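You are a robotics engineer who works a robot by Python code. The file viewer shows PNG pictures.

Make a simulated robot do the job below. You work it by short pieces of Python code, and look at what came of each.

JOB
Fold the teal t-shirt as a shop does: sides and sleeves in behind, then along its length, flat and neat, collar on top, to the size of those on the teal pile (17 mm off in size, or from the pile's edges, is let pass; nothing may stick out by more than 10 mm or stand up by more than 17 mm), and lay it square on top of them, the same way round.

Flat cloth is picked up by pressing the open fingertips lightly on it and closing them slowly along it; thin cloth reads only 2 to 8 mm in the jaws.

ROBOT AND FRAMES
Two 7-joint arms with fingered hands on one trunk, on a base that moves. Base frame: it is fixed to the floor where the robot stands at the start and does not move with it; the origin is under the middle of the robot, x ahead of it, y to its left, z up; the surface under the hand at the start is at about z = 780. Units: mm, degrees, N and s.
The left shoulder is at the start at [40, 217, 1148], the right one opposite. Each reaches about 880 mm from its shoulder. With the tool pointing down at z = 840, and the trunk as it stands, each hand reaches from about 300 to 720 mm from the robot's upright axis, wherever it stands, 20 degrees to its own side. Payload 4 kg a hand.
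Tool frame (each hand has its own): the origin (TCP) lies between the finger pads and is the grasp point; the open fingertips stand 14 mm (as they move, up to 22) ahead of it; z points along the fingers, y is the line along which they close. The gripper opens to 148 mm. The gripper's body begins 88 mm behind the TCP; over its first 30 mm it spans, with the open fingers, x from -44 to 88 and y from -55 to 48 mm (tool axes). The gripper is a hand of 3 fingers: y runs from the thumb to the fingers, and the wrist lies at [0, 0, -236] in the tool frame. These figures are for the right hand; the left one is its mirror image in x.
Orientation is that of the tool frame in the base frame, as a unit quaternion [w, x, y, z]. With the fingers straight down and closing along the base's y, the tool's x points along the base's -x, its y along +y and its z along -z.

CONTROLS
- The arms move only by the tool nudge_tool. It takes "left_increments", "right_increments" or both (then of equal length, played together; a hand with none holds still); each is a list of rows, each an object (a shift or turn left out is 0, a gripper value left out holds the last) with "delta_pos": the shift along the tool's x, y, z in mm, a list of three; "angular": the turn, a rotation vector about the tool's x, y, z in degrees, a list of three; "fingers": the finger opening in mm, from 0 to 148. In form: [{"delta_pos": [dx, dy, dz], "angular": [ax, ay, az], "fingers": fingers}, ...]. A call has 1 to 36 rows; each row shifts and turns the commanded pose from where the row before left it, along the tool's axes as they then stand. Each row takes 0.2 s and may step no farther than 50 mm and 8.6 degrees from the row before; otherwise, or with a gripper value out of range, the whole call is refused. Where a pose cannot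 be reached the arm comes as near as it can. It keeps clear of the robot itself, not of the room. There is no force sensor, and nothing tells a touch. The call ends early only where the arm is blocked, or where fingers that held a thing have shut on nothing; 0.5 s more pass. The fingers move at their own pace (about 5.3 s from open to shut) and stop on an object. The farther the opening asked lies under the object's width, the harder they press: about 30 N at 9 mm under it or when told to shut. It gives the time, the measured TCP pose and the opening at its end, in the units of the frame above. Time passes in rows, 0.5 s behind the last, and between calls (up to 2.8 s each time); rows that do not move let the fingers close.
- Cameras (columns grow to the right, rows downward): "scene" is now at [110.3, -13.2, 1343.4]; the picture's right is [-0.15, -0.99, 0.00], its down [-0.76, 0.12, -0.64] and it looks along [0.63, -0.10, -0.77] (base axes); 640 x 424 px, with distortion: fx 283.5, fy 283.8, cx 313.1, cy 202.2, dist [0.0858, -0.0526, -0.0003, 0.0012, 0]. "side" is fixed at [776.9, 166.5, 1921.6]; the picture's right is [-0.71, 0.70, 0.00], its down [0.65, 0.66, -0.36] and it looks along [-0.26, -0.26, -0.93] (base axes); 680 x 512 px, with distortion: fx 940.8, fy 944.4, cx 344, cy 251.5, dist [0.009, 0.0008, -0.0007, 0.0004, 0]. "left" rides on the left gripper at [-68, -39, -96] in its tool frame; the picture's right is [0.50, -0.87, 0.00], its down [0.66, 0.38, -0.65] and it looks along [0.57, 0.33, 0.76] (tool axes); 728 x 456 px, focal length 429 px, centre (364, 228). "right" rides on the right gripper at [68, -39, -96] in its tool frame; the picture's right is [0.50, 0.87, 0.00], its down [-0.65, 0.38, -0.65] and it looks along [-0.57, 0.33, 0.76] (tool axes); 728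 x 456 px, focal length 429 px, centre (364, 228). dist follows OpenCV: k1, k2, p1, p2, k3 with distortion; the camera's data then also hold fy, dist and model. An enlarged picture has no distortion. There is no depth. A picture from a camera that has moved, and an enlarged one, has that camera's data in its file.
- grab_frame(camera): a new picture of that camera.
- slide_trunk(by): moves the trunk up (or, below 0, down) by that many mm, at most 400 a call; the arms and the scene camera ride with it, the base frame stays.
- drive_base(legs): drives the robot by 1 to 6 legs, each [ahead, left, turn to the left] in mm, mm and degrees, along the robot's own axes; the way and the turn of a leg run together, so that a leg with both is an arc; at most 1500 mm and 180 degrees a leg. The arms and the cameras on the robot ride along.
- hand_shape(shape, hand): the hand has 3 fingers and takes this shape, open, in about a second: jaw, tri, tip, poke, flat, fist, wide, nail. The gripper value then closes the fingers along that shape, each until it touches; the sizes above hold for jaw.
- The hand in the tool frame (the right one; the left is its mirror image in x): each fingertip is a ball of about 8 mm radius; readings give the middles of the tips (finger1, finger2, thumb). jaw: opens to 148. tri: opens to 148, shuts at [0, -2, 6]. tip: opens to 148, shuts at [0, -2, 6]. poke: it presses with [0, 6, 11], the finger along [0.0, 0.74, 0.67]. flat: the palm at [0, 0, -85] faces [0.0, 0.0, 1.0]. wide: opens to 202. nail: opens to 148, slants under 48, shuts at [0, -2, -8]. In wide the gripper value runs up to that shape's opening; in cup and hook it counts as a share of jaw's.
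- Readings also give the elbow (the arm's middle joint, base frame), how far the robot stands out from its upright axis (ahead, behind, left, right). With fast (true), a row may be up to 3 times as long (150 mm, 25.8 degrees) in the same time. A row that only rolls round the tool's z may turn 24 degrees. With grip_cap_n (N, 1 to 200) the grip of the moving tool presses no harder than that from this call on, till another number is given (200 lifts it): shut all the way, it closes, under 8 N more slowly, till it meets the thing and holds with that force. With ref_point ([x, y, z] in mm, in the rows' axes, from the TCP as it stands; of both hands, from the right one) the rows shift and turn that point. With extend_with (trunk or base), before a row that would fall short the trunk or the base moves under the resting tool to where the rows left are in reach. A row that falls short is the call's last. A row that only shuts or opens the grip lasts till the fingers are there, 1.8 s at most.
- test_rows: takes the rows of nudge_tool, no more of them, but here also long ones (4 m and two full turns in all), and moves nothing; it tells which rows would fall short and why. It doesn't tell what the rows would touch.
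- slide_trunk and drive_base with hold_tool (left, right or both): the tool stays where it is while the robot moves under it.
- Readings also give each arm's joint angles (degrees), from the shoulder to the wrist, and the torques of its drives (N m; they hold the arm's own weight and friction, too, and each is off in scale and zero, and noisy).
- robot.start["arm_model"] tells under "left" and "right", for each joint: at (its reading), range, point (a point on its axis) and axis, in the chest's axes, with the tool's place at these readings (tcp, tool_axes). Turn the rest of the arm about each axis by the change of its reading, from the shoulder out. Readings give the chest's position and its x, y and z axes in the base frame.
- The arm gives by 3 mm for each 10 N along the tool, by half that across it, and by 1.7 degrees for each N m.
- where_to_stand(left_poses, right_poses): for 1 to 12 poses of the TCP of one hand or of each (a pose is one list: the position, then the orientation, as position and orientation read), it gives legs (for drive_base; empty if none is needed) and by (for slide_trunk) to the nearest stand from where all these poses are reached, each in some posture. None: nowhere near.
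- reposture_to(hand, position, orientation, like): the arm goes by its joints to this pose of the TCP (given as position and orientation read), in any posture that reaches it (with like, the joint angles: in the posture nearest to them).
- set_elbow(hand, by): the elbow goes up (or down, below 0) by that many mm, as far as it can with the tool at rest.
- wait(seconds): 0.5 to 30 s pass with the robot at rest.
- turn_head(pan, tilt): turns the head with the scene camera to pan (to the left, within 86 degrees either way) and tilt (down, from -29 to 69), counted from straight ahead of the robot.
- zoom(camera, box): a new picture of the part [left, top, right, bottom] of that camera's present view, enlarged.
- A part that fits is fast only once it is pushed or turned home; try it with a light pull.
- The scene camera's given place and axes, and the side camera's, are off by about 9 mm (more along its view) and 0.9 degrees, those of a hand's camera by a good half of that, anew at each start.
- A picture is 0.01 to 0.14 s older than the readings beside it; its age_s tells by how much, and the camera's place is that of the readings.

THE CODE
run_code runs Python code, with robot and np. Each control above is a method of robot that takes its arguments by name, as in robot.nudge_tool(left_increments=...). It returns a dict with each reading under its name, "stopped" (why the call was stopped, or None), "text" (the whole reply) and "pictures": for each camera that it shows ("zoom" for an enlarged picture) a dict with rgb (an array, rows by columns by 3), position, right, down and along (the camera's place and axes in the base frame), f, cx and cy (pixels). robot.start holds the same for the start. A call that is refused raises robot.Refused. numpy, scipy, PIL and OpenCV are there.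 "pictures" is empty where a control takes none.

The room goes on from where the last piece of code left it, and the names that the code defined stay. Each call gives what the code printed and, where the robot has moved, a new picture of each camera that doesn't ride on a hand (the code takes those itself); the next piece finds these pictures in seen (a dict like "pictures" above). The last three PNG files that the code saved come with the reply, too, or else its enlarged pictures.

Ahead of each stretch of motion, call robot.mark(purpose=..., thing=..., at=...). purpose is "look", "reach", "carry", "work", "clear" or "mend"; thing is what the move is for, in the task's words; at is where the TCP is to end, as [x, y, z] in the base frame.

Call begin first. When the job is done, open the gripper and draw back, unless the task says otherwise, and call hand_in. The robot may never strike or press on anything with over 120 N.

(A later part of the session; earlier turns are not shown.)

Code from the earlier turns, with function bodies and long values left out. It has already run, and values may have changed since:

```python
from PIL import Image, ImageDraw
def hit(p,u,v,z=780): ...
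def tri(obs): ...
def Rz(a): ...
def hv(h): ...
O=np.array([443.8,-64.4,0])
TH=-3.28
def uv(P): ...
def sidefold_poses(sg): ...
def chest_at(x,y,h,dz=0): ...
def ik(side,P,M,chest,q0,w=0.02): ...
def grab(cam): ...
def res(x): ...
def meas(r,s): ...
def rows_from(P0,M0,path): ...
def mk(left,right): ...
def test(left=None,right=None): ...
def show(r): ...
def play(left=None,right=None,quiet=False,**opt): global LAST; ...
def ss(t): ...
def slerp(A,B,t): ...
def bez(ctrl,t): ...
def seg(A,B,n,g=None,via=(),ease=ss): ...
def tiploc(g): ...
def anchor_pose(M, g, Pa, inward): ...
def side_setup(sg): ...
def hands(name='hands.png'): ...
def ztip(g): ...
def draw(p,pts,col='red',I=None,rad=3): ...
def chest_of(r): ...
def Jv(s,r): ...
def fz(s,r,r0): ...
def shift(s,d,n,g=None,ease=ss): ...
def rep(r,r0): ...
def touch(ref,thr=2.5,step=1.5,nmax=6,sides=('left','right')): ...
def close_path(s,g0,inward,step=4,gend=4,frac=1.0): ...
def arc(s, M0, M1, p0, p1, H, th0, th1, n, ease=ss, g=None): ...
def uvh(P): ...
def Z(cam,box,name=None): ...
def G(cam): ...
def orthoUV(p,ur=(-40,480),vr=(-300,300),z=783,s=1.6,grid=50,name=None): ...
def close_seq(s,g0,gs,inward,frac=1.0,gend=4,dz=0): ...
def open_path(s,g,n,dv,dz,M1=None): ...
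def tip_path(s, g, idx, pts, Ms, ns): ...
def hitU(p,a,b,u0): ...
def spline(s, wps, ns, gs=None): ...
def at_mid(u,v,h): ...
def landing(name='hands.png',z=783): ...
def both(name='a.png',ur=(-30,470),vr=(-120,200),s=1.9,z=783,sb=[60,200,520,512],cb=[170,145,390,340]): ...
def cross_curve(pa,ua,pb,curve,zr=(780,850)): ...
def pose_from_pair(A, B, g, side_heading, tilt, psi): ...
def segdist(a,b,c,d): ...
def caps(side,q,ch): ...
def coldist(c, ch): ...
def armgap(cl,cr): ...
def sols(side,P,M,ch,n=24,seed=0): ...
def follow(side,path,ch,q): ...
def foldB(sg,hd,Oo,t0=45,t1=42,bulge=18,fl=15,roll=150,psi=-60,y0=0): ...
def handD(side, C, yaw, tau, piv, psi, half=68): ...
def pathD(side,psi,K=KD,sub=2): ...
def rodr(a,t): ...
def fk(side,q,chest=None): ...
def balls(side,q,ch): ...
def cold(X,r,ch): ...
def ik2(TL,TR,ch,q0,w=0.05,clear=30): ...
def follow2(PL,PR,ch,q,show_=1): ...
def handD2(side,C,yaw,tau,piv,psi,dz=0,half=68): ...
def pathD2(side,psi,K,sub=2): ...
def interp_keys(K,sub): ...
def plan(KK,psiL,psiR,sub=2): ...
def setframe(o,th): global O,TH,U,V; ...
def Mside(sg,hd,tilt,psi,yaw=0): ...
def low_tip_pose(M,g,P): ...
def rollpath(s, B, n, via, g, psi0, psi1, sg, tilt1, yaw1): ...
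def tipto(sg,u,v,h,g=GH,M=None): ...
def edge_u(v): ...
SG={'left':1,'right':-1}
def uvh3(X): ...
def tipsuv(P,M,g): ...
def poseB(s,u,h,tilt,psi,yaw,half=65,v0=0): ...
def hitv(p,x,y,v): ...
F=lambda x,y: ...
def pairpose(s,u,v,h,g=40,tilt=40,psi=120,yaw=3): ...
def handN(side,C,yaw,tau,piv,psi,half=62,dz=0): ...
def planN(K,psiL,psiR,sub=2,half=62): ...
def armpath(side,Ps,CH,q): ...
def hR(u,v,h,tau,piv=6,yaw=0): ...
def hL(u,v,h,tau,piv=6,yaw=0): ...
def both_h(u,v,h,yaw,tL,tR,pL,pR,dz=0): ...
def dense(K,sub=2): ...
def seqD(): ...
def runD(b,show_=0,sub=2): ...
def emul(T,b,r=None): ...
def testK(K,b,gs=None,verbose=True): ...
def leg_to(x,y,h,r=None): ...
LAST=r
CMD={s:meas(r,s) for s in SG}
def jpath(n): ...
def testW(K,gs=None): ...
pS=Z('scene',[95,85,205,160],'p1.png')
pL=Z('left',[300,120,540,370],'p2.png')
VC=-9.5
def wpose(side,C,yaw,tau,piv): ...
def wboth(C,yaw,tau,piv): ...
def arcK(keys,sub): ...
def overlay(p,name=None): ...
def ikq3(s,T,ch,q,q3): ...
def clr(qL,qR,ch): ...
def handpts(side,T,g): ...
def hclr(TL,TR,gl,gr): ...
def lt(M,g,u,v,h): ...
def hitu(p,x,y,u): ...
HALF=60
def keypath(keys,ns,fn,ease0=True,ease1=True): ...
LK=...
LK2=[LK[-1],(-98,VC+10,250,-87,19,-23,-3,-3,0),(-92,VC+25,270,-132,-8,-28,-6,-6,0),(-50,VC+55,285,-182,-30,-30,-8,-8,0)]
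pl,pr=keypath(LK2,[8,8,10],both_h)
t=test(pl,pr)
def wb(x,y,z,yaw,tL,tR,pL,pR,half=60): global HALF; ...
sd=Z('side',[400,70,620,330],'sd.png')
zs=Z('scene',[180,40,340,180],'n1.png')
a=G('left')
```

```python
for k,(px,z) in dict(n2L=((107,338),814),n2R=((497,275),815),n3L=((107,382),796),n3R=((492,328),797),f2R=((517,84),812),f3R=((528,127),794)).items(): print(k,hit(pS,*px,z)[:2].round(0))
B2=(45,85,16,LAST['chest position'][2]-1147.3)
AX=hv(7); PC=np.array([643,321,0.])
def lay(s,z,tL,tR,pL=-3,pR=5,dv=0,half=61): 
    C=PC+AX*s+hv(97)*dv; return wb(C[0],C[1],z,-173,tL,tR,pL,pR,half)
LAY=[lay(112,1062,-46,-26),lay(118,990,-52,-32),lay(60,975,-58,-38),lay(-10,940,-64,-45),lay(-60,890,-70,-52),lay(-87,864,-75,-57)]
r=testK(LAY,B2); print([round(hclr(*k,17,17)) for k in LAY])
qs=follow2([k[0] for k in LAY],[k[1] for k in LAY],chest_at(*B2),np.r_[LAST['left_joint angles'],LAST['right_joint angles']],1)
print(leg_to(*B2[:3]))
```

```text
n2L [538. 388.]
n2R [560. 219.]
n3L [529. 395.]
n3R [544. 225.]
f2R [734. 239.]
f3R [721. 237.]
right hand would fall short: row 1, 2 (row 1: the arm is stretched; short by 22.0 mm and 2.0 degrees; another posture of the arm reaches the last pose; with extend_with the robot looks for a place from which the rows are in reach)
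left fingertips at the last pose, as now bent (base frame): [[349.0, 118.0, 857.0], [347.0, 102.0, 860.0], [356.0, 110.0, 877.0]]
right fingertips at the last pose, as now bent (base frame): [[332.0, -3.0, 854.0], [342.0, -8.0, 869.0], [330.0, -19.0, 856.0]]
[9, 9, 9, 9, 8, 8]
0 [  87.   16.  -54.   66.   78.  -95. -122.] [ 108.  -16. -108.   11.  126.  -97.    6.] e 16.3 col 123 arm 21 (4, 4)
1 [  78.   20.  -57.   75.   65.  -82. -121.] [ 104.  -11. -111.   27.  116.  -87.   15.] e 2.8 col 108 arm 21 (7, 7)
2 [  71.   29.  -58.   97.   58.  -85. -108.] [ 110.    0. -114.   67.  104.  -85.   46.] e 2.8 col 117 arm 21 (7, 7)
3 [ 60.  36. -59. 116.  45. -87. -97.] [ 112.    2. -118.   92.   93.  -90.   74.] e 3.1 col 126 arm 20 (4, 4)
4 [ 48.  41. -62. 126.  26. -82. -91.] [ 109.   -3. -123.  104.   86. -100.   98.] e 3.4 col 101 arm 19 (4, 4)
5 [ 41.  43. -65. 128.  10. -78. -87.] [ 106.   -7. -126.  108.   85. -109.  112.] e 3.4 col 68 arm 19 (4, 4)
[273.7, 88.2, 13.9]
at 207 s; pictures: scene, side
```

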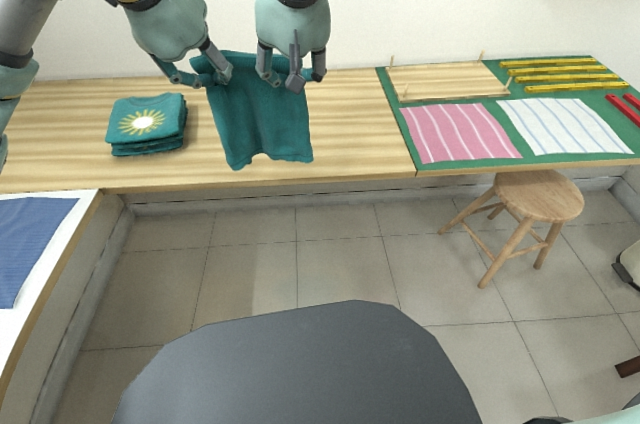

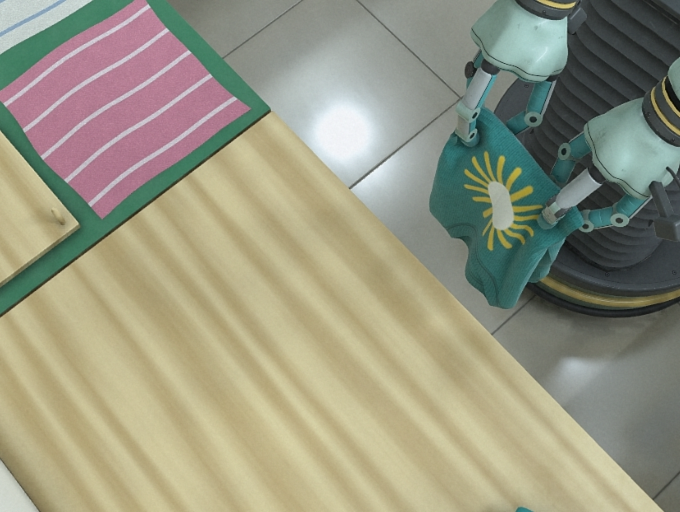

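```python
LAY=[lay(110,1055,-54,-35,-4,5),lay(116,988,-57,-38,-4,5),lay(60,970,-61,-42,-4,5),lay(-10,935,-66,-47,-4,5),lay(-60,888,-71,-52,-4,5),lay(-87,864,-75,-57,-4,5)]
q0=np.r_[LAST['left_joint angles'],LAST['right_joint angles']]
for b in[(45,85,20),(55,85,22),(55,85,27),(65,85,24),(70,90,20)]:
    bb=(*b,B2[3]); qL=q0[:7];qR=q0[7:]; out=[]
    for k in LAY:
        qL,e1=ikq3('left',k[0],chest_at(*bb),qL,-65); qR,e2=ikq3('right',k[1],chest_at(*bb),qR,-105); dd,d2,cl,cr=clr(qL,qR,chest_at(*bb))
        out.append('(q4 %.0f %.0f e %.0f arm %.0f col %.0f %.0f)'%(qL[3],qR[3],max(e1,e2),d2.min(),cl,cr))
    print(b,out[0],out[1],out[-2],out[-1])
```

```text
(45, 85, 20) (q4 71 43 e 0 arm 17 col 123 152) (q4 75 53 e 0 arm 17 col 105 137) (q4 122 107 e 0 arm 17 col 104 110) (q4 125 111 e 0 arm 15 col 77 71)
(55, 85, 22) (q4 72 51 e 0 arm 17 col 120 161) (q4 75 60 e 0 arm 17 col 100 145) (q4 123 110 e 0 arm 17 col 98 111) (q4 125 114 e 0 arm 15 col 70 63)
(55, 85, 27) (q4 65 60 e 0 arm 17 col 107 174) (q4 68 67 e 0 arm 17 col 84 158) (q4 119 114 e 0 arm 17 col 96 112) (q4 122 118 e 0 arm 15 col 76 65)
(65, 85, 24) (q4 73 58 e 0 arm 17 col 117 169) (q4 76 66 e 0 arm 17 col 96 153) (q4 123 113 e 0 arm 17 col 92 103) (q4 126 116 e 0 arm 15 col 64 55)
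(70, 90, 20) (q4 80 55 e 0 arm 17 col 128 162) (q4 83 63 e 0 arm 17 col 110 145) (q4 127 111 e 0 arm 17 col 81 96) (q4 130 115 e 0 arm 15 col 54 46)
at 207 s; pictures: none, as the robot has not moved
```

```python
B2=(55,85,23,B2[3]); r=testK(LAY,B2); lg=leg_to(*B2[:3]); print(lg)
Cw=Rz(23-2.1)@((CMD['left'][0]+CMD['right'][0])/2-np.array([-210.8,-44.8,0]))+np.array([55,85,0]); print(Cw)
if 'every row' in r['text']:
    robot.mark(purpose='carry',thing='folded teal t-shirt to the teal pile',at=Cw.round().tolist())
    r=robot.drive_base(legs=[lg]); LAST=r; CMD={s:meas(r,s) for s in SG}
    print(r['robot x, y, heading'],r['stopped'],CMD['left'][0],CMD['right'][0],r['left_finger_gap'],r['right_finger_gap'],r['time'])
    a,b=hands('hands.png')
```

```text
every row is in reach
left fingertips at the last pose, as now bent (base frame): [[356.0, 52.0, 857.0], [351.0, 37.0, 860.0], [362.0, 43.0, 877.0]]
right fingertips at the last pose, as now bent (base frame): [[324.0, -66.0, 854.0], [333.0, -72.0, 869.0], [320.0, -82.0, 856.0]]
[289.3, 69.3, 20.9]
[ 572.35718439  321.55215375 1065.        ]
[59.7, 91.4, 22.1] None [ 566.5  373.8 1063.6] [ 596.6  258.9 1062.6] 17.0 16.3 210.2
at 210 s; pictures: scene, side, hands.png
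```

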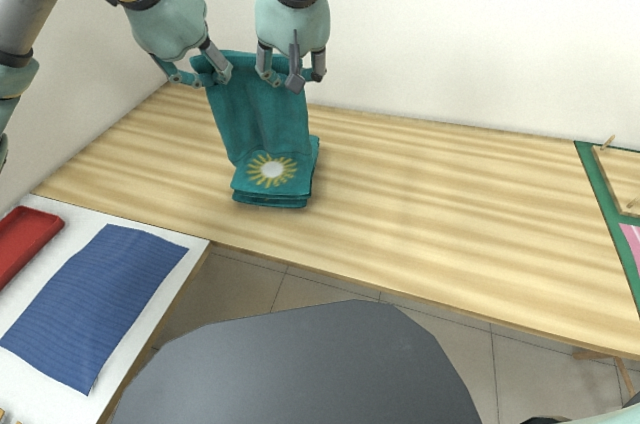

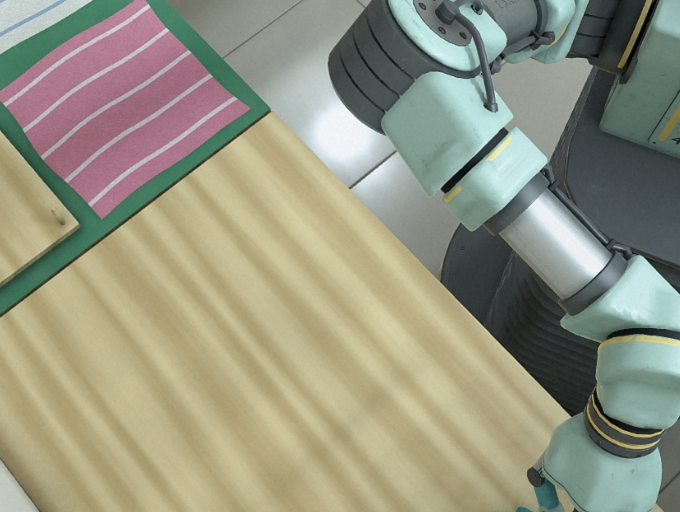

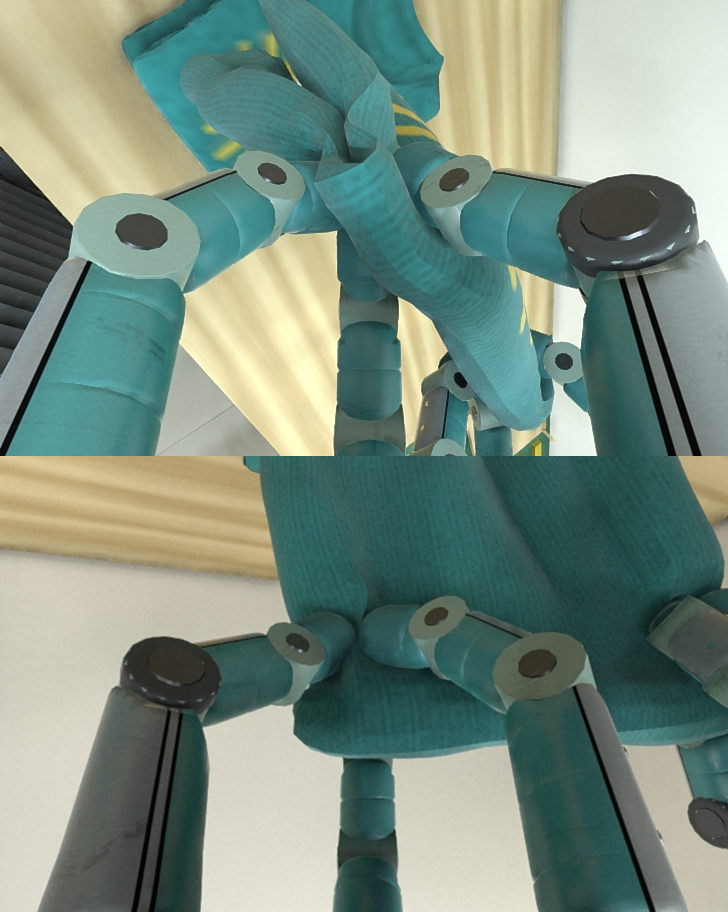

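```python
pS2=Z('scene',[210,115,340,220],'p1.png')
C0=(CMD['left'][0]+CMD['right'][0])/2; d=CMD['right'][0]-CMD['left'][0]; yaw0=np.degrees(np.arctan2(d[1],d[0]))-90; print(C0,yaw0)
def layk(s,z,tL,tR,pL,pR,dv=0,half=61,yaw=-173):
    C=PC+AX*s+hv(97)*dv; return (C[0],C[1],z,yaw,tL,tR,pL,pR,half)
keys=[(*C0,yaw0,-30,-30,-8,-8,60),layk(20,1062,-47,-30,-7,-4,0,60.5,-170),layk(108,1052,-54,-35,-4,5)]
pl,pr=keypath(keys,[5,7],wb)
print([round(hclr(a[:2],b[:2],17,17)) for a,b in zip(pl,pr)])
t=test(pl,pr)
if 'every row' in t['text']:
    robot.mark(purpose='carry',thing='folded teal t-shirt to the teal pile',at=pl[-1][0].round().tolist())
    r=play(pl,pr); print(r['left_joint angles'],r['right_joint angles'])
    a,b=hands('hands.png'); zs=Z('scene',[190,20,390,220],'n1.png')
```

```text
[ 581.55  316.35 1063.1 ] -165.32027371010673
[15, 15, 16, 16, 16, 15, 14, 13, 11, 10, 9, 9]
left_increments 12 max step 22.6 4.9
right_increments 12 max step 20.2 2.3
every row is in reach
left fingertips at the last pose, as now bent (base frame): [[740.0, 401.0, 1047.0], [742.0, 386.0, 1049.0], [755.0, 395.0, 1063.0]]
right fingertips at the last pose, as now bent (base frame): [[752.0, 278.0, 1045.0], [769.0, 276.0, 1056.0], [755.0, 262.0, 1048.0]]
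left [ 742.4  394.4 1052.8] err [-0.4 -0.3  0.8] [-0.   0.1 -0.2] gap 17.0 tipz [np.float64(1046.4), np.float64(1048.7), np.float64(1061.3)] tq [20.15, 0.27, 5.77, 2.63, -0.44, 0.25, 0.13]
right [ 757.   273.4 1052.8] err [-0.6 -0.2  0.8] [0.4 0.  0.1] gap 16.3 tipz [np.float64(1046.0), np.float64(1055.7), np.float64(1047.8)] tq [18.03, 1.67, 4.07, -3.53, -0.47, -0.33, -0.02]
t 216.6 stopped None
[74.7, 4.8, -35.0, 75.0, 60.6, -99.0, -127.7] [118.8, 3.9, -120.3, 57.4, 120.0, -86.3, 32.6]
at 217 s; pictures: scene, side, p1.png, hands.png, n1.png
```

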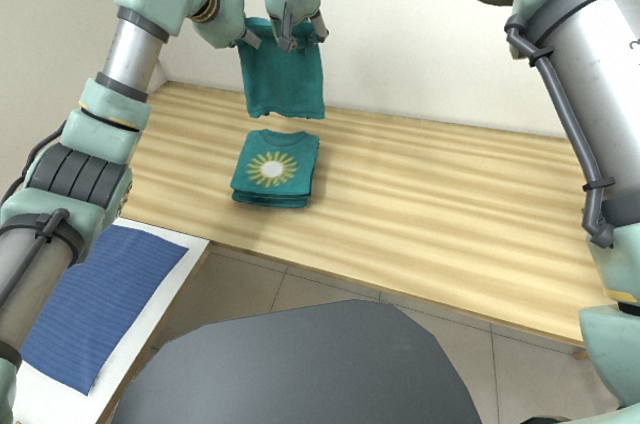

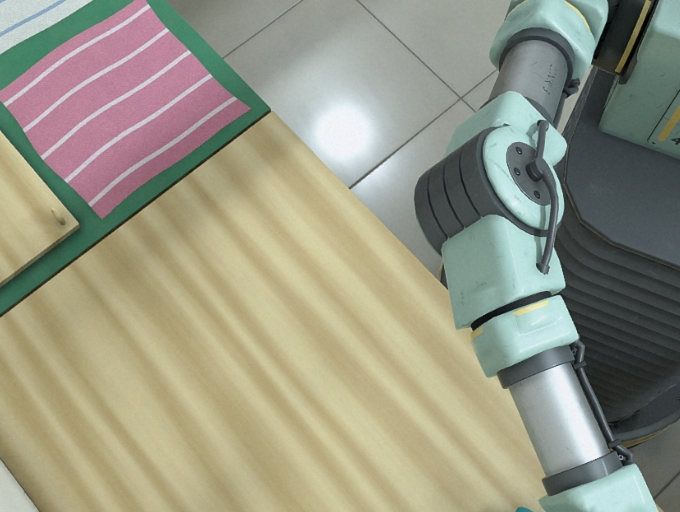

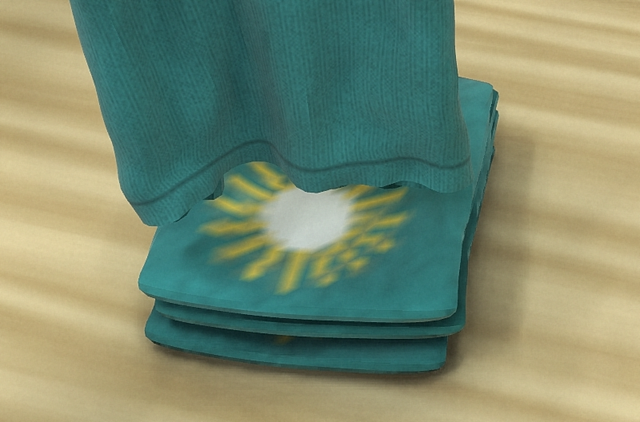

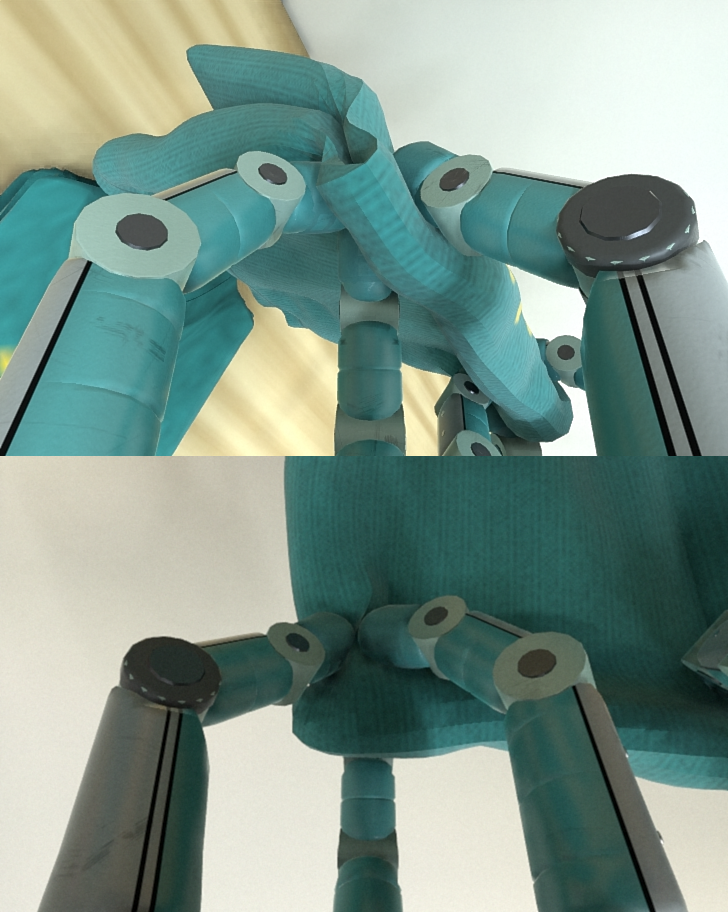

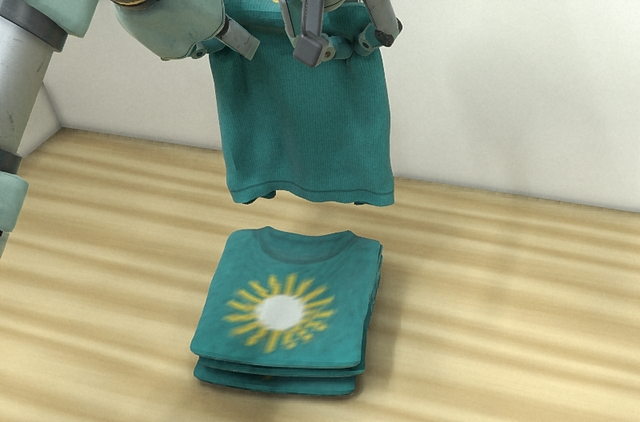

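```python
pS3=Z('scene',[210,100,340,215],'p1.png'); a=G('left')
OLD=(O.copy(),TH); setframe(PC,7.0)
for nm,obs in dict(hemL=[(zs,236,201),(a,100,160)],hemR=[(zs,393,204),(a,310,328)],shL=[(zs,250,202),(a,190,50)]).items():
    X,e=tri(obs); print(nm,uvh3(X),np.round(e,1))
print([uvh3(hit(zs,236,201,z)) for z in(865,875)],[uvh3(hit(zs,393,204,z)) for z in(865,875)])
print([uvh3(hit(a,190,50,z)) for z in(870,880,890)],[uvh3(hit(a,215,105,z)) for z in(865,875)])
A=orthoUV(pS3,ur=(-150,150),vr=(-130,130),s=2.0,grid=20,z=833); B=orthoUV(pS,ur=(-150,150),vr=(-130,130),s=2.0,grid=20,z=833)
Image.fromarray(np.hstack([np.array(A),np.array(B)])).save('a.png')
```

```text
hemL [107.1  82.8  87.9] [1.2 1.2]
hemR [ 102.9 -102.   100.7] [3.4 3.4]
shL [213.7  91.   25.5] [15.5 15.5]
[array([110.4,  85.2,  85. ]), array([95.8, 79.6, 95. ])] [array([121.4, -98.4,  85. ]), array([106.6, -99.6,  95. ])]
[array([192.6,  89.1,  90. ]), array([187.6,  90.7, 100. ]), array([182.6,  92.4, 110. ])] [array([182.4,  55.7,  85. ]), array([177.9,  58.5,  95. ])]
at 217 s; pictures: p1.png, a.png
```

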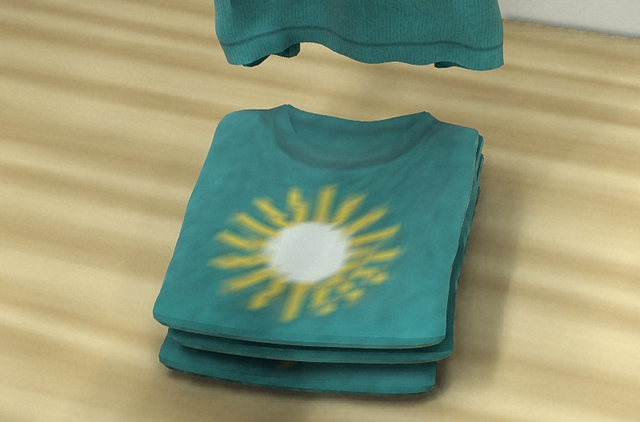

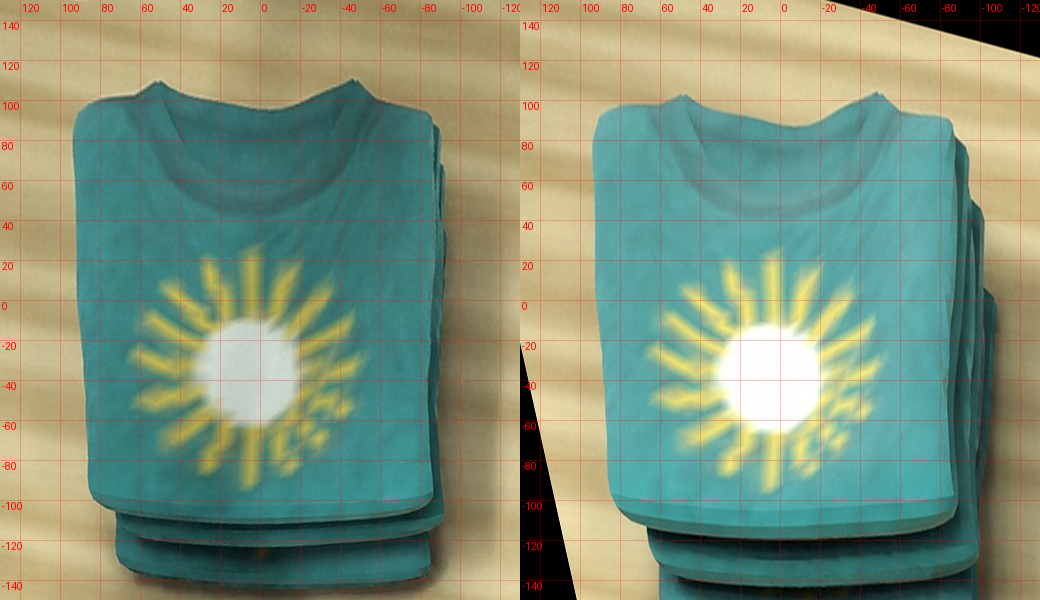

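```python
z1=Z('left',[70,20,410,240],'z1.png'); z2=Z('left',[200,200,480,380],'z2.png'); z3=Z('scene',[235,70,335,135],'z3.png')
print(uvh3(z1['position']),uvh3(z3['position']))
```

```text
[ 58.3 133.1 357.4] [-491.5 -147.5  498. ]
at 217 s; pictures: z1.png, z2.png, z3.png
```

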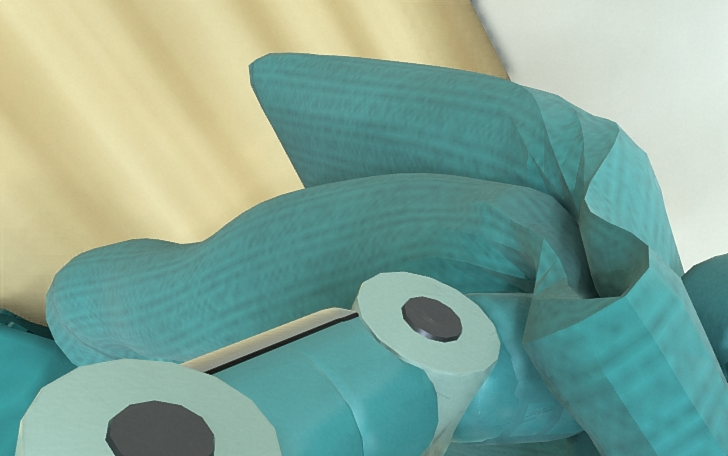

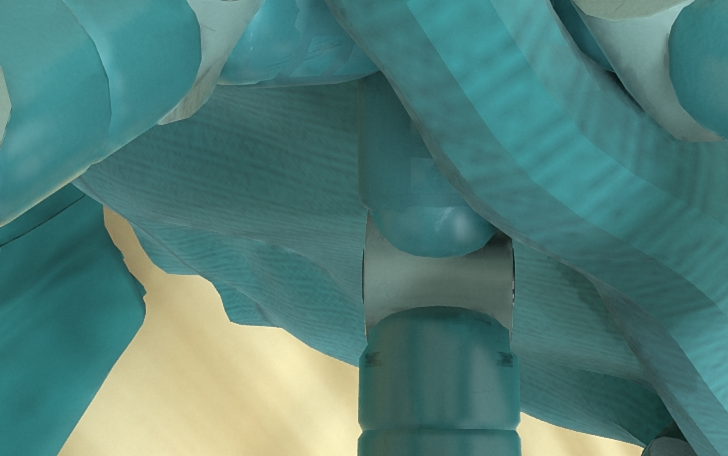

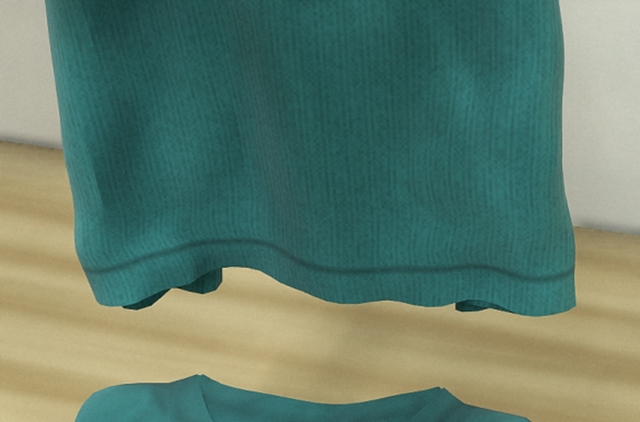

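```python
def lk(u,h,tL,tR,dv=3,pL=-4,pR=5,half=61,yaw=-173): return layk(u,780+h,tL,tR,pL,pR,dv,half,yaw)
keys=[lk(108,272,-54,-35,0),lk(123,248,-55,-36),lk(121,217,-57,-38),lk(75,212,-60,-41),lk(25,190,-64,-45),lk(-22,152,-68,-49)]
pl,pr=keypath(keys,[3,3,4,4,5],wb)
rest=[wb(*lk(-55,112,-72,-53)),wb(*lk(-87,86,-75,-57))]
t=test(pl+[(*k[0],None) for k in rest],pr+[(*k[1],None) for k in rest])
qs=follow2([p[:2] for p in pl],[p[:2] for p in pr],chest_of(LAST),np.r_[LAST['left_joint angles'],LAST['right_joint angles']],6)
if 'every row' in t['text']:
    robot.mark(purpose='carry',thing='folded teal t-shirt onto the teal pile',at=pl[-1][0].round().tolist())
    r=play(pl,pr); print(r['left_joint angles'],r['right_joint angles'])
    a,b=hands('hands.png'); zs=Z('scene',[190,50,370,220],'n1.png')
```

```text
left_increments 21 max step 51.9 4.0
right_increments 21 max step 51.9 4.0
every row is in reach
left fingertips at the last pose, as now bent (base frame): [[548.0, 381.0, 861.0], [550.0, 365.0, 863.0], [557.0, 374.0, 880.0]]
right fingertips at the last pose, as now bent (base frame): [[561.0, 258.0, 858.0], [573.0, 255.0, 874.0], [563.0, 242.0, 860.0]]
0 [  75.    6.  -38.   73.   61.  -94. -129.] [ 116.    4. -117.   54.  118.  -88.   31.] e 2.5 col 74 arm 21 (7, 7)
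6 [  75.   14.  -55.   77.   58.  -77. -124.] [ 107.    8. -107.   62.  100.  -91.   41.] e 2.5 col 86 arm 21 (7, 7)
12 [  71.   26.  -64.  103.   51.  -80. -104.] [ 106.   13. -103.   89.   95. -106.   69.] e 2.5 col 110 arm 21 (7, 7)
18 [ 64.  33. -69. 117.  37. -79. -93.] [ 100.   12. -103.  105.   93. -120.   91.] e 2.5 col 120 arm 21 (7, 7)
left [612.4 382.  932.9] err [-1.   0.2  0.9] [-0.   0.2  0.1] gap 17.0 tipz [np.float64(926.3), np.float64(928.5), np.float64(944.4)] tq [14.97, 0.15, 6.14, 2.36, -0.6, 0.18, 0.18]
right [628.3 261.4 932.1] err [0.1 0.6 0.1] [-0.1  0.2 -0. ] gap 16.3 tipz [np.float64(924.2), np.float64(937.9), np.float64(926.5)] tq [14.79, 2.82, 4.41, -2.61, -0.28, -0.65, -0.05]
t 222.3 stopped None
[42.2, 18.4, -37.2, 118.2, 39.4, -90.8, -120.1] [120.0, 1.8, -129.5, 104.9, 92.3, -87.3, 90.9]
at 222 s; pictures: scene, side, hands.png, n1.png
```

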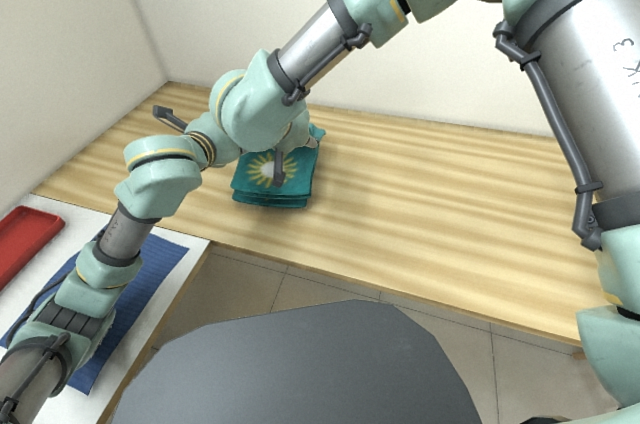

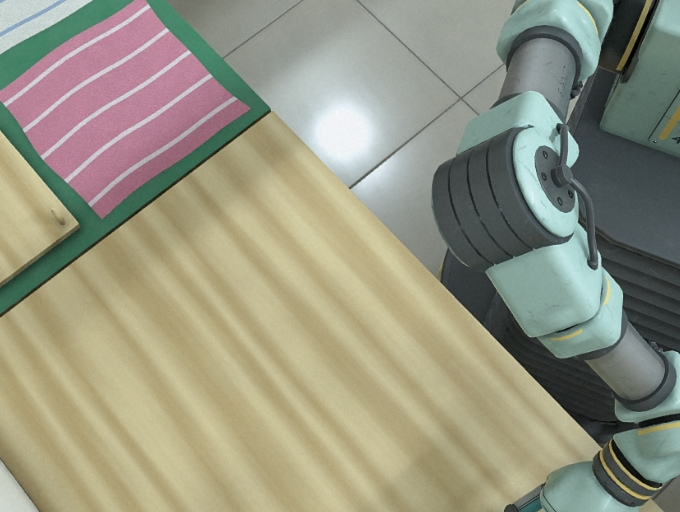

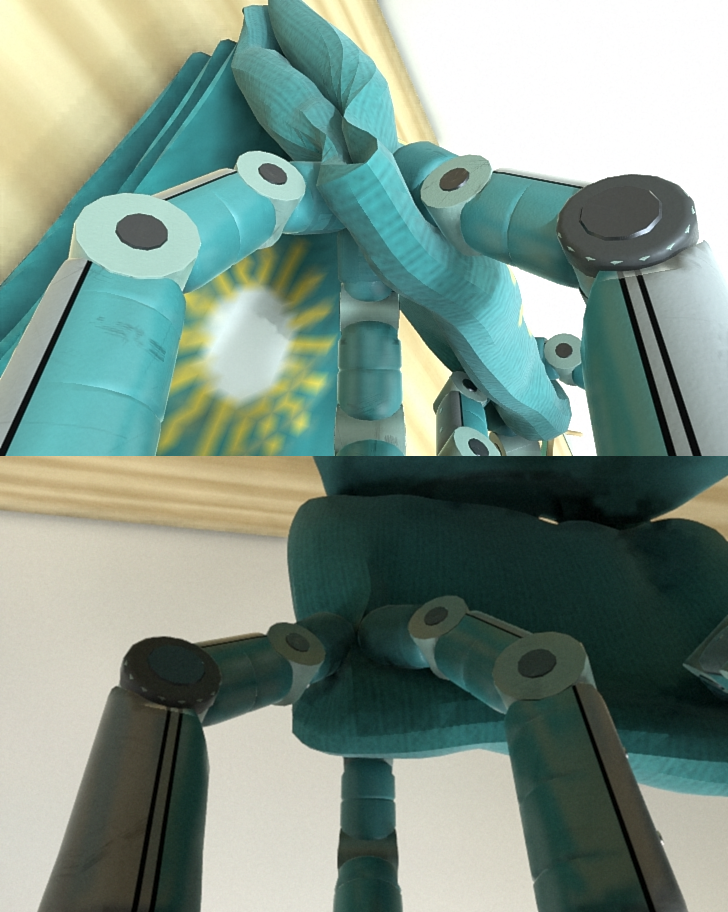

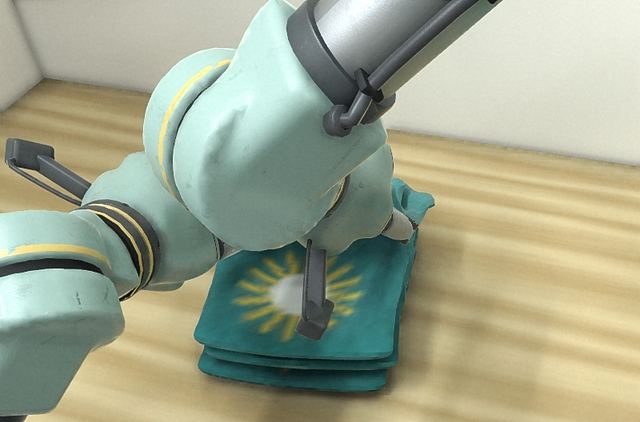

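```python
z3=Z('scene',[285,105,345,165],'z3.png'); z1=Z('left',[150,0,420,170],'z1.png'); a=G('left'); b=G('right')
print([uvh3(hit(zs,435,200,780+h)) for h in(50,60,70)])
for px in[(246,8),(235,45),(232,70),(272,2)]: print(px,[uvh3(hit(a,*px,780+h)) for h in(55,65,80,95)])
print('pile left edge',[uvh3(hit(a,*px,833)) for px in[(235,45),(190,140),(130,230)]])
print('right cam',[uvh3(hit(b,*px,833)) for px in[(316,2),(330,38)]],uvh3(b['position']))
```

```text
[array([ 117.4, -103.8,   50. ]), array([ 103.8, -104.7,   60. ]), array([  90.2, -105.7,   70. ])]
(246, 8) [array([101.1,  98.7,  55. ]), array([ 89.7, 100.9,  65. ]), array([ 72.5, 104.3,  80. ]), array([ 55.3, 107.7,  95. ])]
(235, 45) [array([77.9, 91.6, 55. ]), array([67.8, 94.2, 65. ]), array([52.7, 98.2, 80. ]), array([ 37.6, 102.2,  95. ])]
(232, 70) [array([65.4, 85.4, 55. ]), array([56.1, 88.4, 65. ]), array([42.1, 93. , 80. ]), array([28.1, 97.5, 95. ])]
(272, 2) [array([121.9,  90.8,  55. ]), array([109.2,  93.5,  65. ]), array([90.2, 97.6, 80. ]), array([ 71.1, 101.6,  95. ])]
pile left edge [array([79.9, 91. , 53. ]), array([20.2, 80.6, 53. ]), array([-28.7,  78.3,  53. ])]
right cam [array([ 48.4, -89.1,  53. ]), array([ 85.3, -87.7,  53. ])] [-147.8  -49.1  157.2]
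at 222 s; pictures: z3.png, z1.png
```

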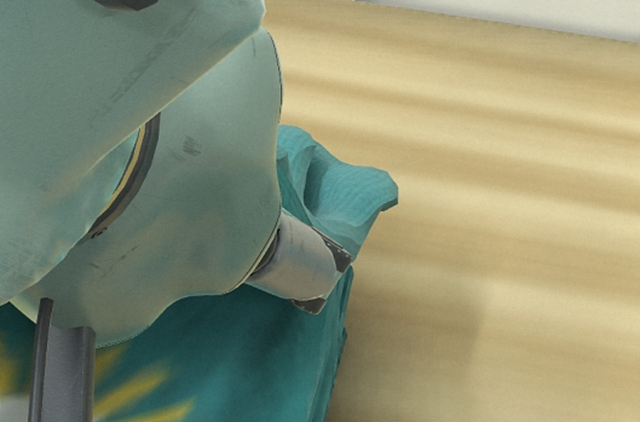

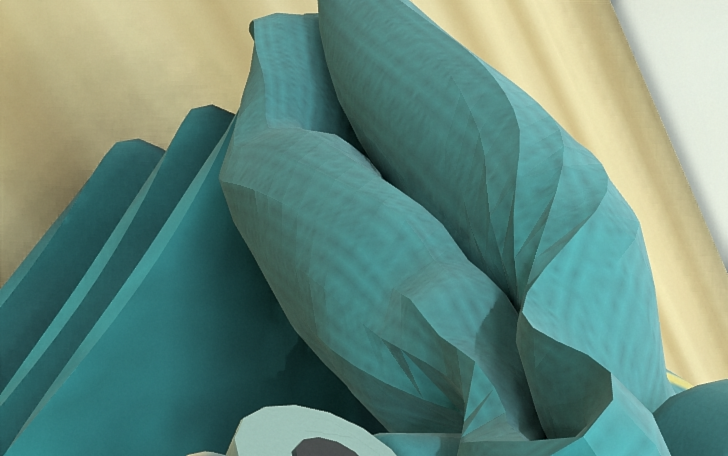

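```python
keys=[lk(-22,152,-68,-49),lk(-54,115,-72,-53,3.5),lk(-73,92,-75,-56,4),lk(-87,84,-76,-58,4)]
pl,pr=keypath(keys,[4,3,4],wb)
t=test(pl,pr)
for s,p in(('left',pl),('right',pr)):
    X,R=handpts(s,p[-1][:2],17); print(s,'lowest',(X[:,2]-R).min().round(0),uvh3(X[(X[:,2]-R).argmin()]))
qs=follow2([p[:2] for p in pl],[p[:2] for p in pr],chest_of(LAST),np.r_[LAST['left_joint angles'],LAST['right_joint angles']],5)
if 'every row' in t['text']:
    robot.mark(purpose='carry',thing='folded teal t-shirt onto the teal pile',at=pl[-1][0].round().tolist())
    r=play(pl,pr); print(r['left_joint angles'],r['right_joint angles'])
    a,b=hands('hands.png'); zs=Z('scene',[190,70,370,220],'n1.png')
```

```text
left_increments 11 max step 16.1 1.3
right_increments 11 max step 16.1 1.3
every row is in reach
left fingertips at the last pose, as now bent (base frame): [[549.0, 382.0, 859.0], [550.0, 366.0, 861.0], [557.0, 375.0, 878.0]]
right fingertips at the last pose, as now bent (base frame): [[561.0, 259.0, 856.0], [573.0, 256.0, 872.0], [563.0, 243.0, 858.0]]
left lowest 834.0 [-125.3  110.7   67.8]
right lowest 822.0 [-221.4  -48.    64.4]
0 [  42.   21.  -40.  117.   38.  -87. -119.] [ 118.    3. -128.  105.   91.  -90.   92.] e 2.5 col 71 arm 21 (7, 7)
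5 [  35.   30.  -50.  123.   18.  -73. -110.] [ 107.    1. -126.  112.   88. -110.  113.] e 2.5 col 88 arm 21 (7, 7)
10 [  36.   34.  -57.  125.   10.  -71. -102.] [ 100.    1. -122.  115.   91. -126.  123.] e 2.8 col 59 arm 21 (4, 4)
left [609.7 379.  937.8] err [61.   4.1 73.8] [-0.7  6.4  0.1] gap 17.0 tipz [np.float64(931.2), np.float64(933.9), np.float64(949.6)] tq [7.42, 2.49, 5.1, 1.71, -0.85, 0.31, 0.08]
right [621.9 258.4 925. ] err [58.3  4.6 61. ] [-0.7  8.1 -0.1] gap 16.3 tipz [np.float64(917.1), np.float64(931.0), np.float64(919.3)] tq [15.31, 2.54, 4.48, -2.42, -0.1, -0.62, -0.02]
t 223.4 stopped stopped in row 3 (left hand): the arm was blocked; the commanded pose is now the measured one
time: 223.4
left_position: [609.7, 379.0, 937.8]
left_orientation: [-0.409, 0.602, -0.559, 0.398]
left_finger_gap: 17.0
left_shape: jaw
left_fingertips: [[-6.8, 6.1, 2.1], [8.2, 3.7, 1.8], [-0.4, -14.8, 5.9]]
left_joint angles: [41.4, 18.9, -37.2, 119.4, 37.5, -89.2, -120.2]
left_joint torques: [7.42, 2.49, 5.1, 1.71, -0.85, 0.31, 0.08]
left_elbow: [207.0, 493.0, 847.0]
right_position: [621.9, 258.4, 925.0]
right_orientation: [0.411, 0.201, 0.884, 0.098]
right_finger_gap: 16.3
right_shape: jaw
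right_fingertips: [[10.1, 1.1, 2.1], [-9.3, 7.6, 4.6], [-0.6, -12.4, 3.0]]
right_joint angles: [118.8, 1.3, -129.4, 106.5, 91.0, -89.6, 94.8]
right_joint torques: [15.31, 2.54, 4.48, -2.42, -0.1, -0.62, -0.02]
right_elbow: [476.0, 42.0, 1254.0]
left joints allow a turn about the tool's z of: [150.0, -80.0]
right joints allow a turn about the tool's z of: [70.0, -260.0]
trunk travel left (down, up): [-264.0, 242.0]
robot x, y, heading: [60.1, 91.3, 22.0]
stands out: [640.0, 280.0, 390.0, 290.0]
chest position: [62.4, 89.3, 1094.0]
chest axes: [[0.9263, 0.3769, -0.004], [-0.3769, 0.9263, 0.0015], [0.0043, 0.0001, 1.0]]
head pan, tilt: [-8.6, 50.1]
stopped in row 3 (left hand): the arm was blocked; the commanded pose is now the measured one
[41.4, 18.9, -37.2, 119.4, 37.5, -89.2, -120.2] [118.8, 1.3, -129.4, 106.5, 91.0, -89.6, 94.8]
at 224 s; pictures: scene, side, hands.png, n1.png
```

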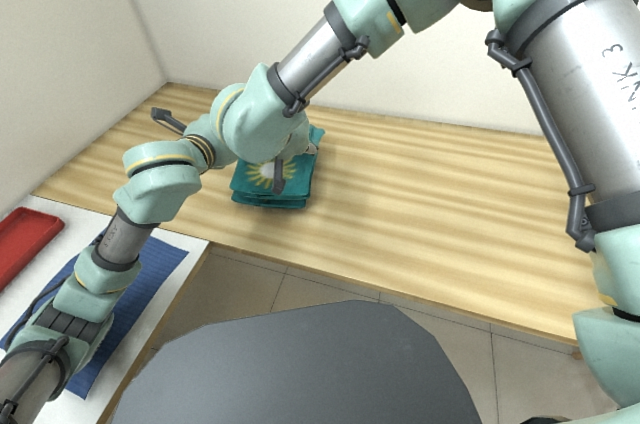

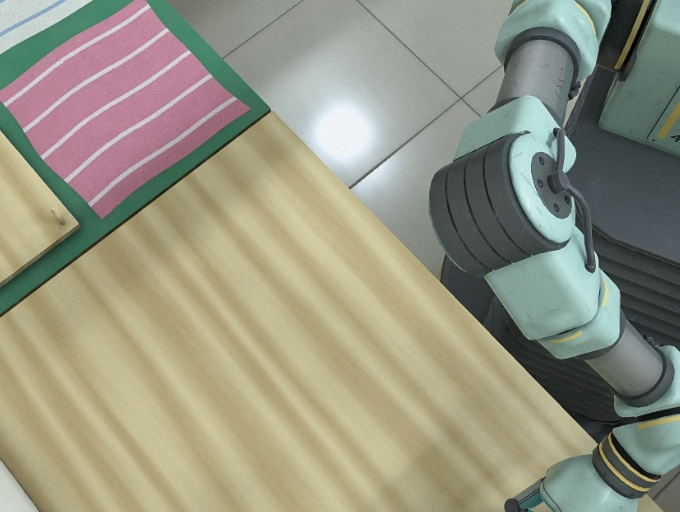

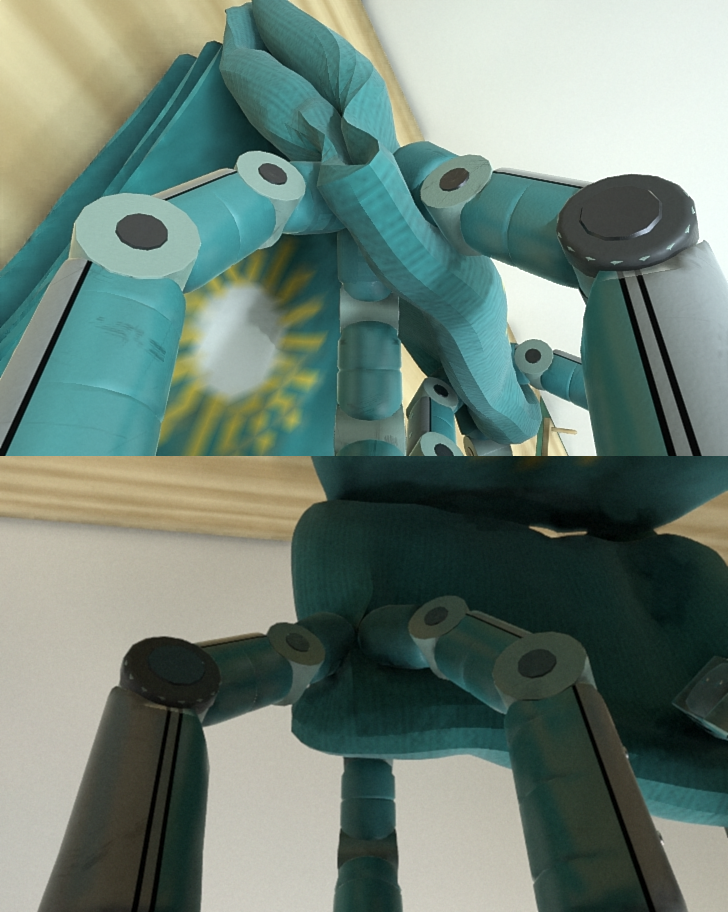

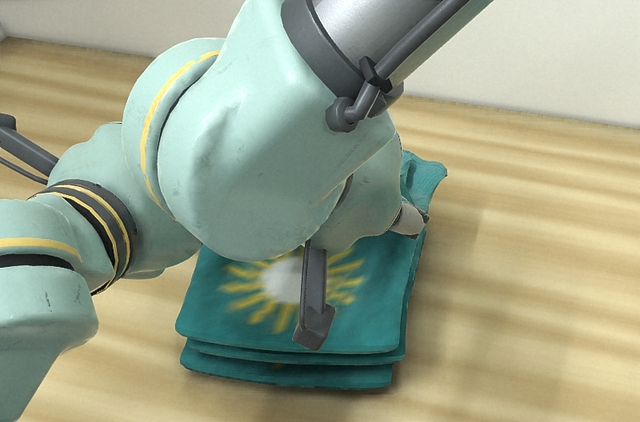

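```python
robot.mark(purpose='mend',thing='left elbow off the side table',at=LAST['left_position'])
r=robot.set_elbow(hand='left',by=200); LAST=r; CMD={s:meas(r,s) for s in SG}
print(r['stopped'],r['left_elbow'],r['left_joint angles'],r['left_joint torques'],r['left_position'],r['right_position'],r['left_finger_gap'],r['right_finger_gap'],r['chest position'])
zs=Z('scene',[0,180,240,400],'n1.png')
```

```text
None [228.0, 598.0, 1046.0] [81.4, 36.0, -93.4, 119.4, 31.7, -76.5, -72.5] [16.27, 0.89, 8.22, -0.83, -0.94, -0.42, 0.17] [610.0, 381.5, 936.3] [622.4, 259.8, 925.5] 17.0 16.3 [62.4, 92.0, 1093.1]
at 226 s; pictures: scene, side, n1.png
```

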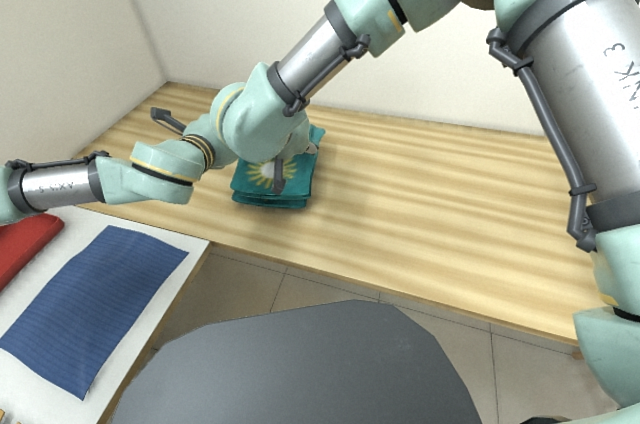

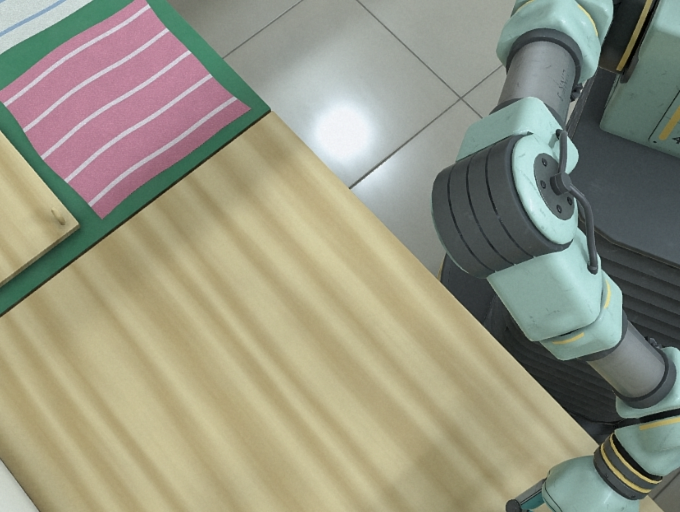

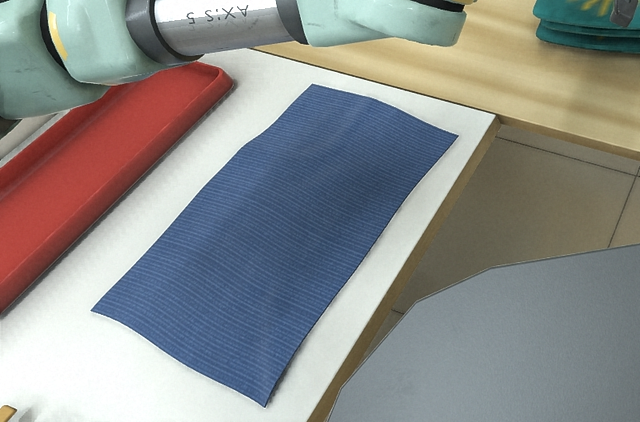

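```python
keys=[lk(-27,150,-68,-49),lk(-54,115,-72,-53,3.5),lk(-71,94,-74,-56,4)]
pl,pr=keypath(keys,[4,3],wb)
t=test(pl,pr); print([round(hclr(a[:2],b[:2],17,17)) for a,b in zip(pl,pr)])
if 'every row' in t['text']:
    robot.mark(purpose='carry',thing='folded teal t-shirt onto the teal pile',at=wb(*lk(-87,84,-76,-58,4))[0][0].round().tolist())
    r=play(pl,pr); print(r['left_joint angles'],r['right_joint angles'],r['left_elbow'],r['right_elbow'])
    if not r['stopped'] and r['left_elbow'][2]>930:
        pl,pr=keypath([keys[-1],lk(-87,84,-76,-58,4)],[4],wb)
        r=play(pl,pr); print(r['left_elbow'],r['right_elbow'])
    if r['stopped']: CMD={s:meas(r,s) for s in SG}
    a,b=hands('hands.png'); zs=Z('scene',[190,70,370,220],'n1.png')
```

```text
left_increments 7 max step 16.7 0.9
right_increments 7 max step 13.2 1.2
every row is in reach
left fingertips at the last pose, as now bent (base frame): [[564.0, 383.0, 868.0], [565.0, 368.0, 869.0], [573.0, 377.0, 887.0]]
right fingertips at the last pose, as now bent (base frame): [[576.0, 261.0, 866.0], [589.0, 258.0, 881.0], [579.0, 245.0, 868.0]]
[8, 8, 9, 9, 9, 9, 9]
left [563.8 377.1 873.8] err [-0.8  0.2 -0.2] [-0.   0.2  0.1] gap 17.0 tipz [np.float64(867.9), np.float64(869.9), np.float64(886.4)] tq [13.77, 1.91, 7.49, 1.0, -1.02, -0.48, 0.09]
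right [579.7 255.6 873.9] err [ 0.2 -0.2 -0.1] [-0.2  0.   0.1] gap 16.3 tipz [np.float64(865.6), np.float64(881.1), np.float64(868.1)] tq [14.07, 1.64, 3.87, -1.0, -0.17, -0.73, 0.0]
t 227.6 stopped None
[68.8, 39.1, -95.5, 124.8, 13.4, -80.3, -66.4] [111.2, -4.2, -131.3, 113.2, 88.5, -105.0, 116.6] [196.0, 602.0, 982.0] [478.0, 79.0, 1207.0]
left [548.2 374.8 864.1] err [-0.5 -0.1  0.1] [0.  0.2 0.1] gap 17.0 tipz [np.float64(858.2), np.float64(860.2), np.float64(877.0)] tq [12.93, 2.23, 7.55, 1.27, -1.02, -0.53, 0.15]
right [563.7 253.9 864. ] err [0.1 0.1 0. ] [-0.2  0.2  0.1] gap 16.3 tipz [np.float64(855.7), np.float64(871.5), np.float64(858.1)] tq [14.48, 1.44, 4.14, -0.54, 0.07, -0.5, 0.01]
t 228.8 stopped None
[185.0, 603.0, 967.0] [477.0, 90.0, 1191.0]
at 229 s; pictures: scene, side, hands.png, n1.png
```

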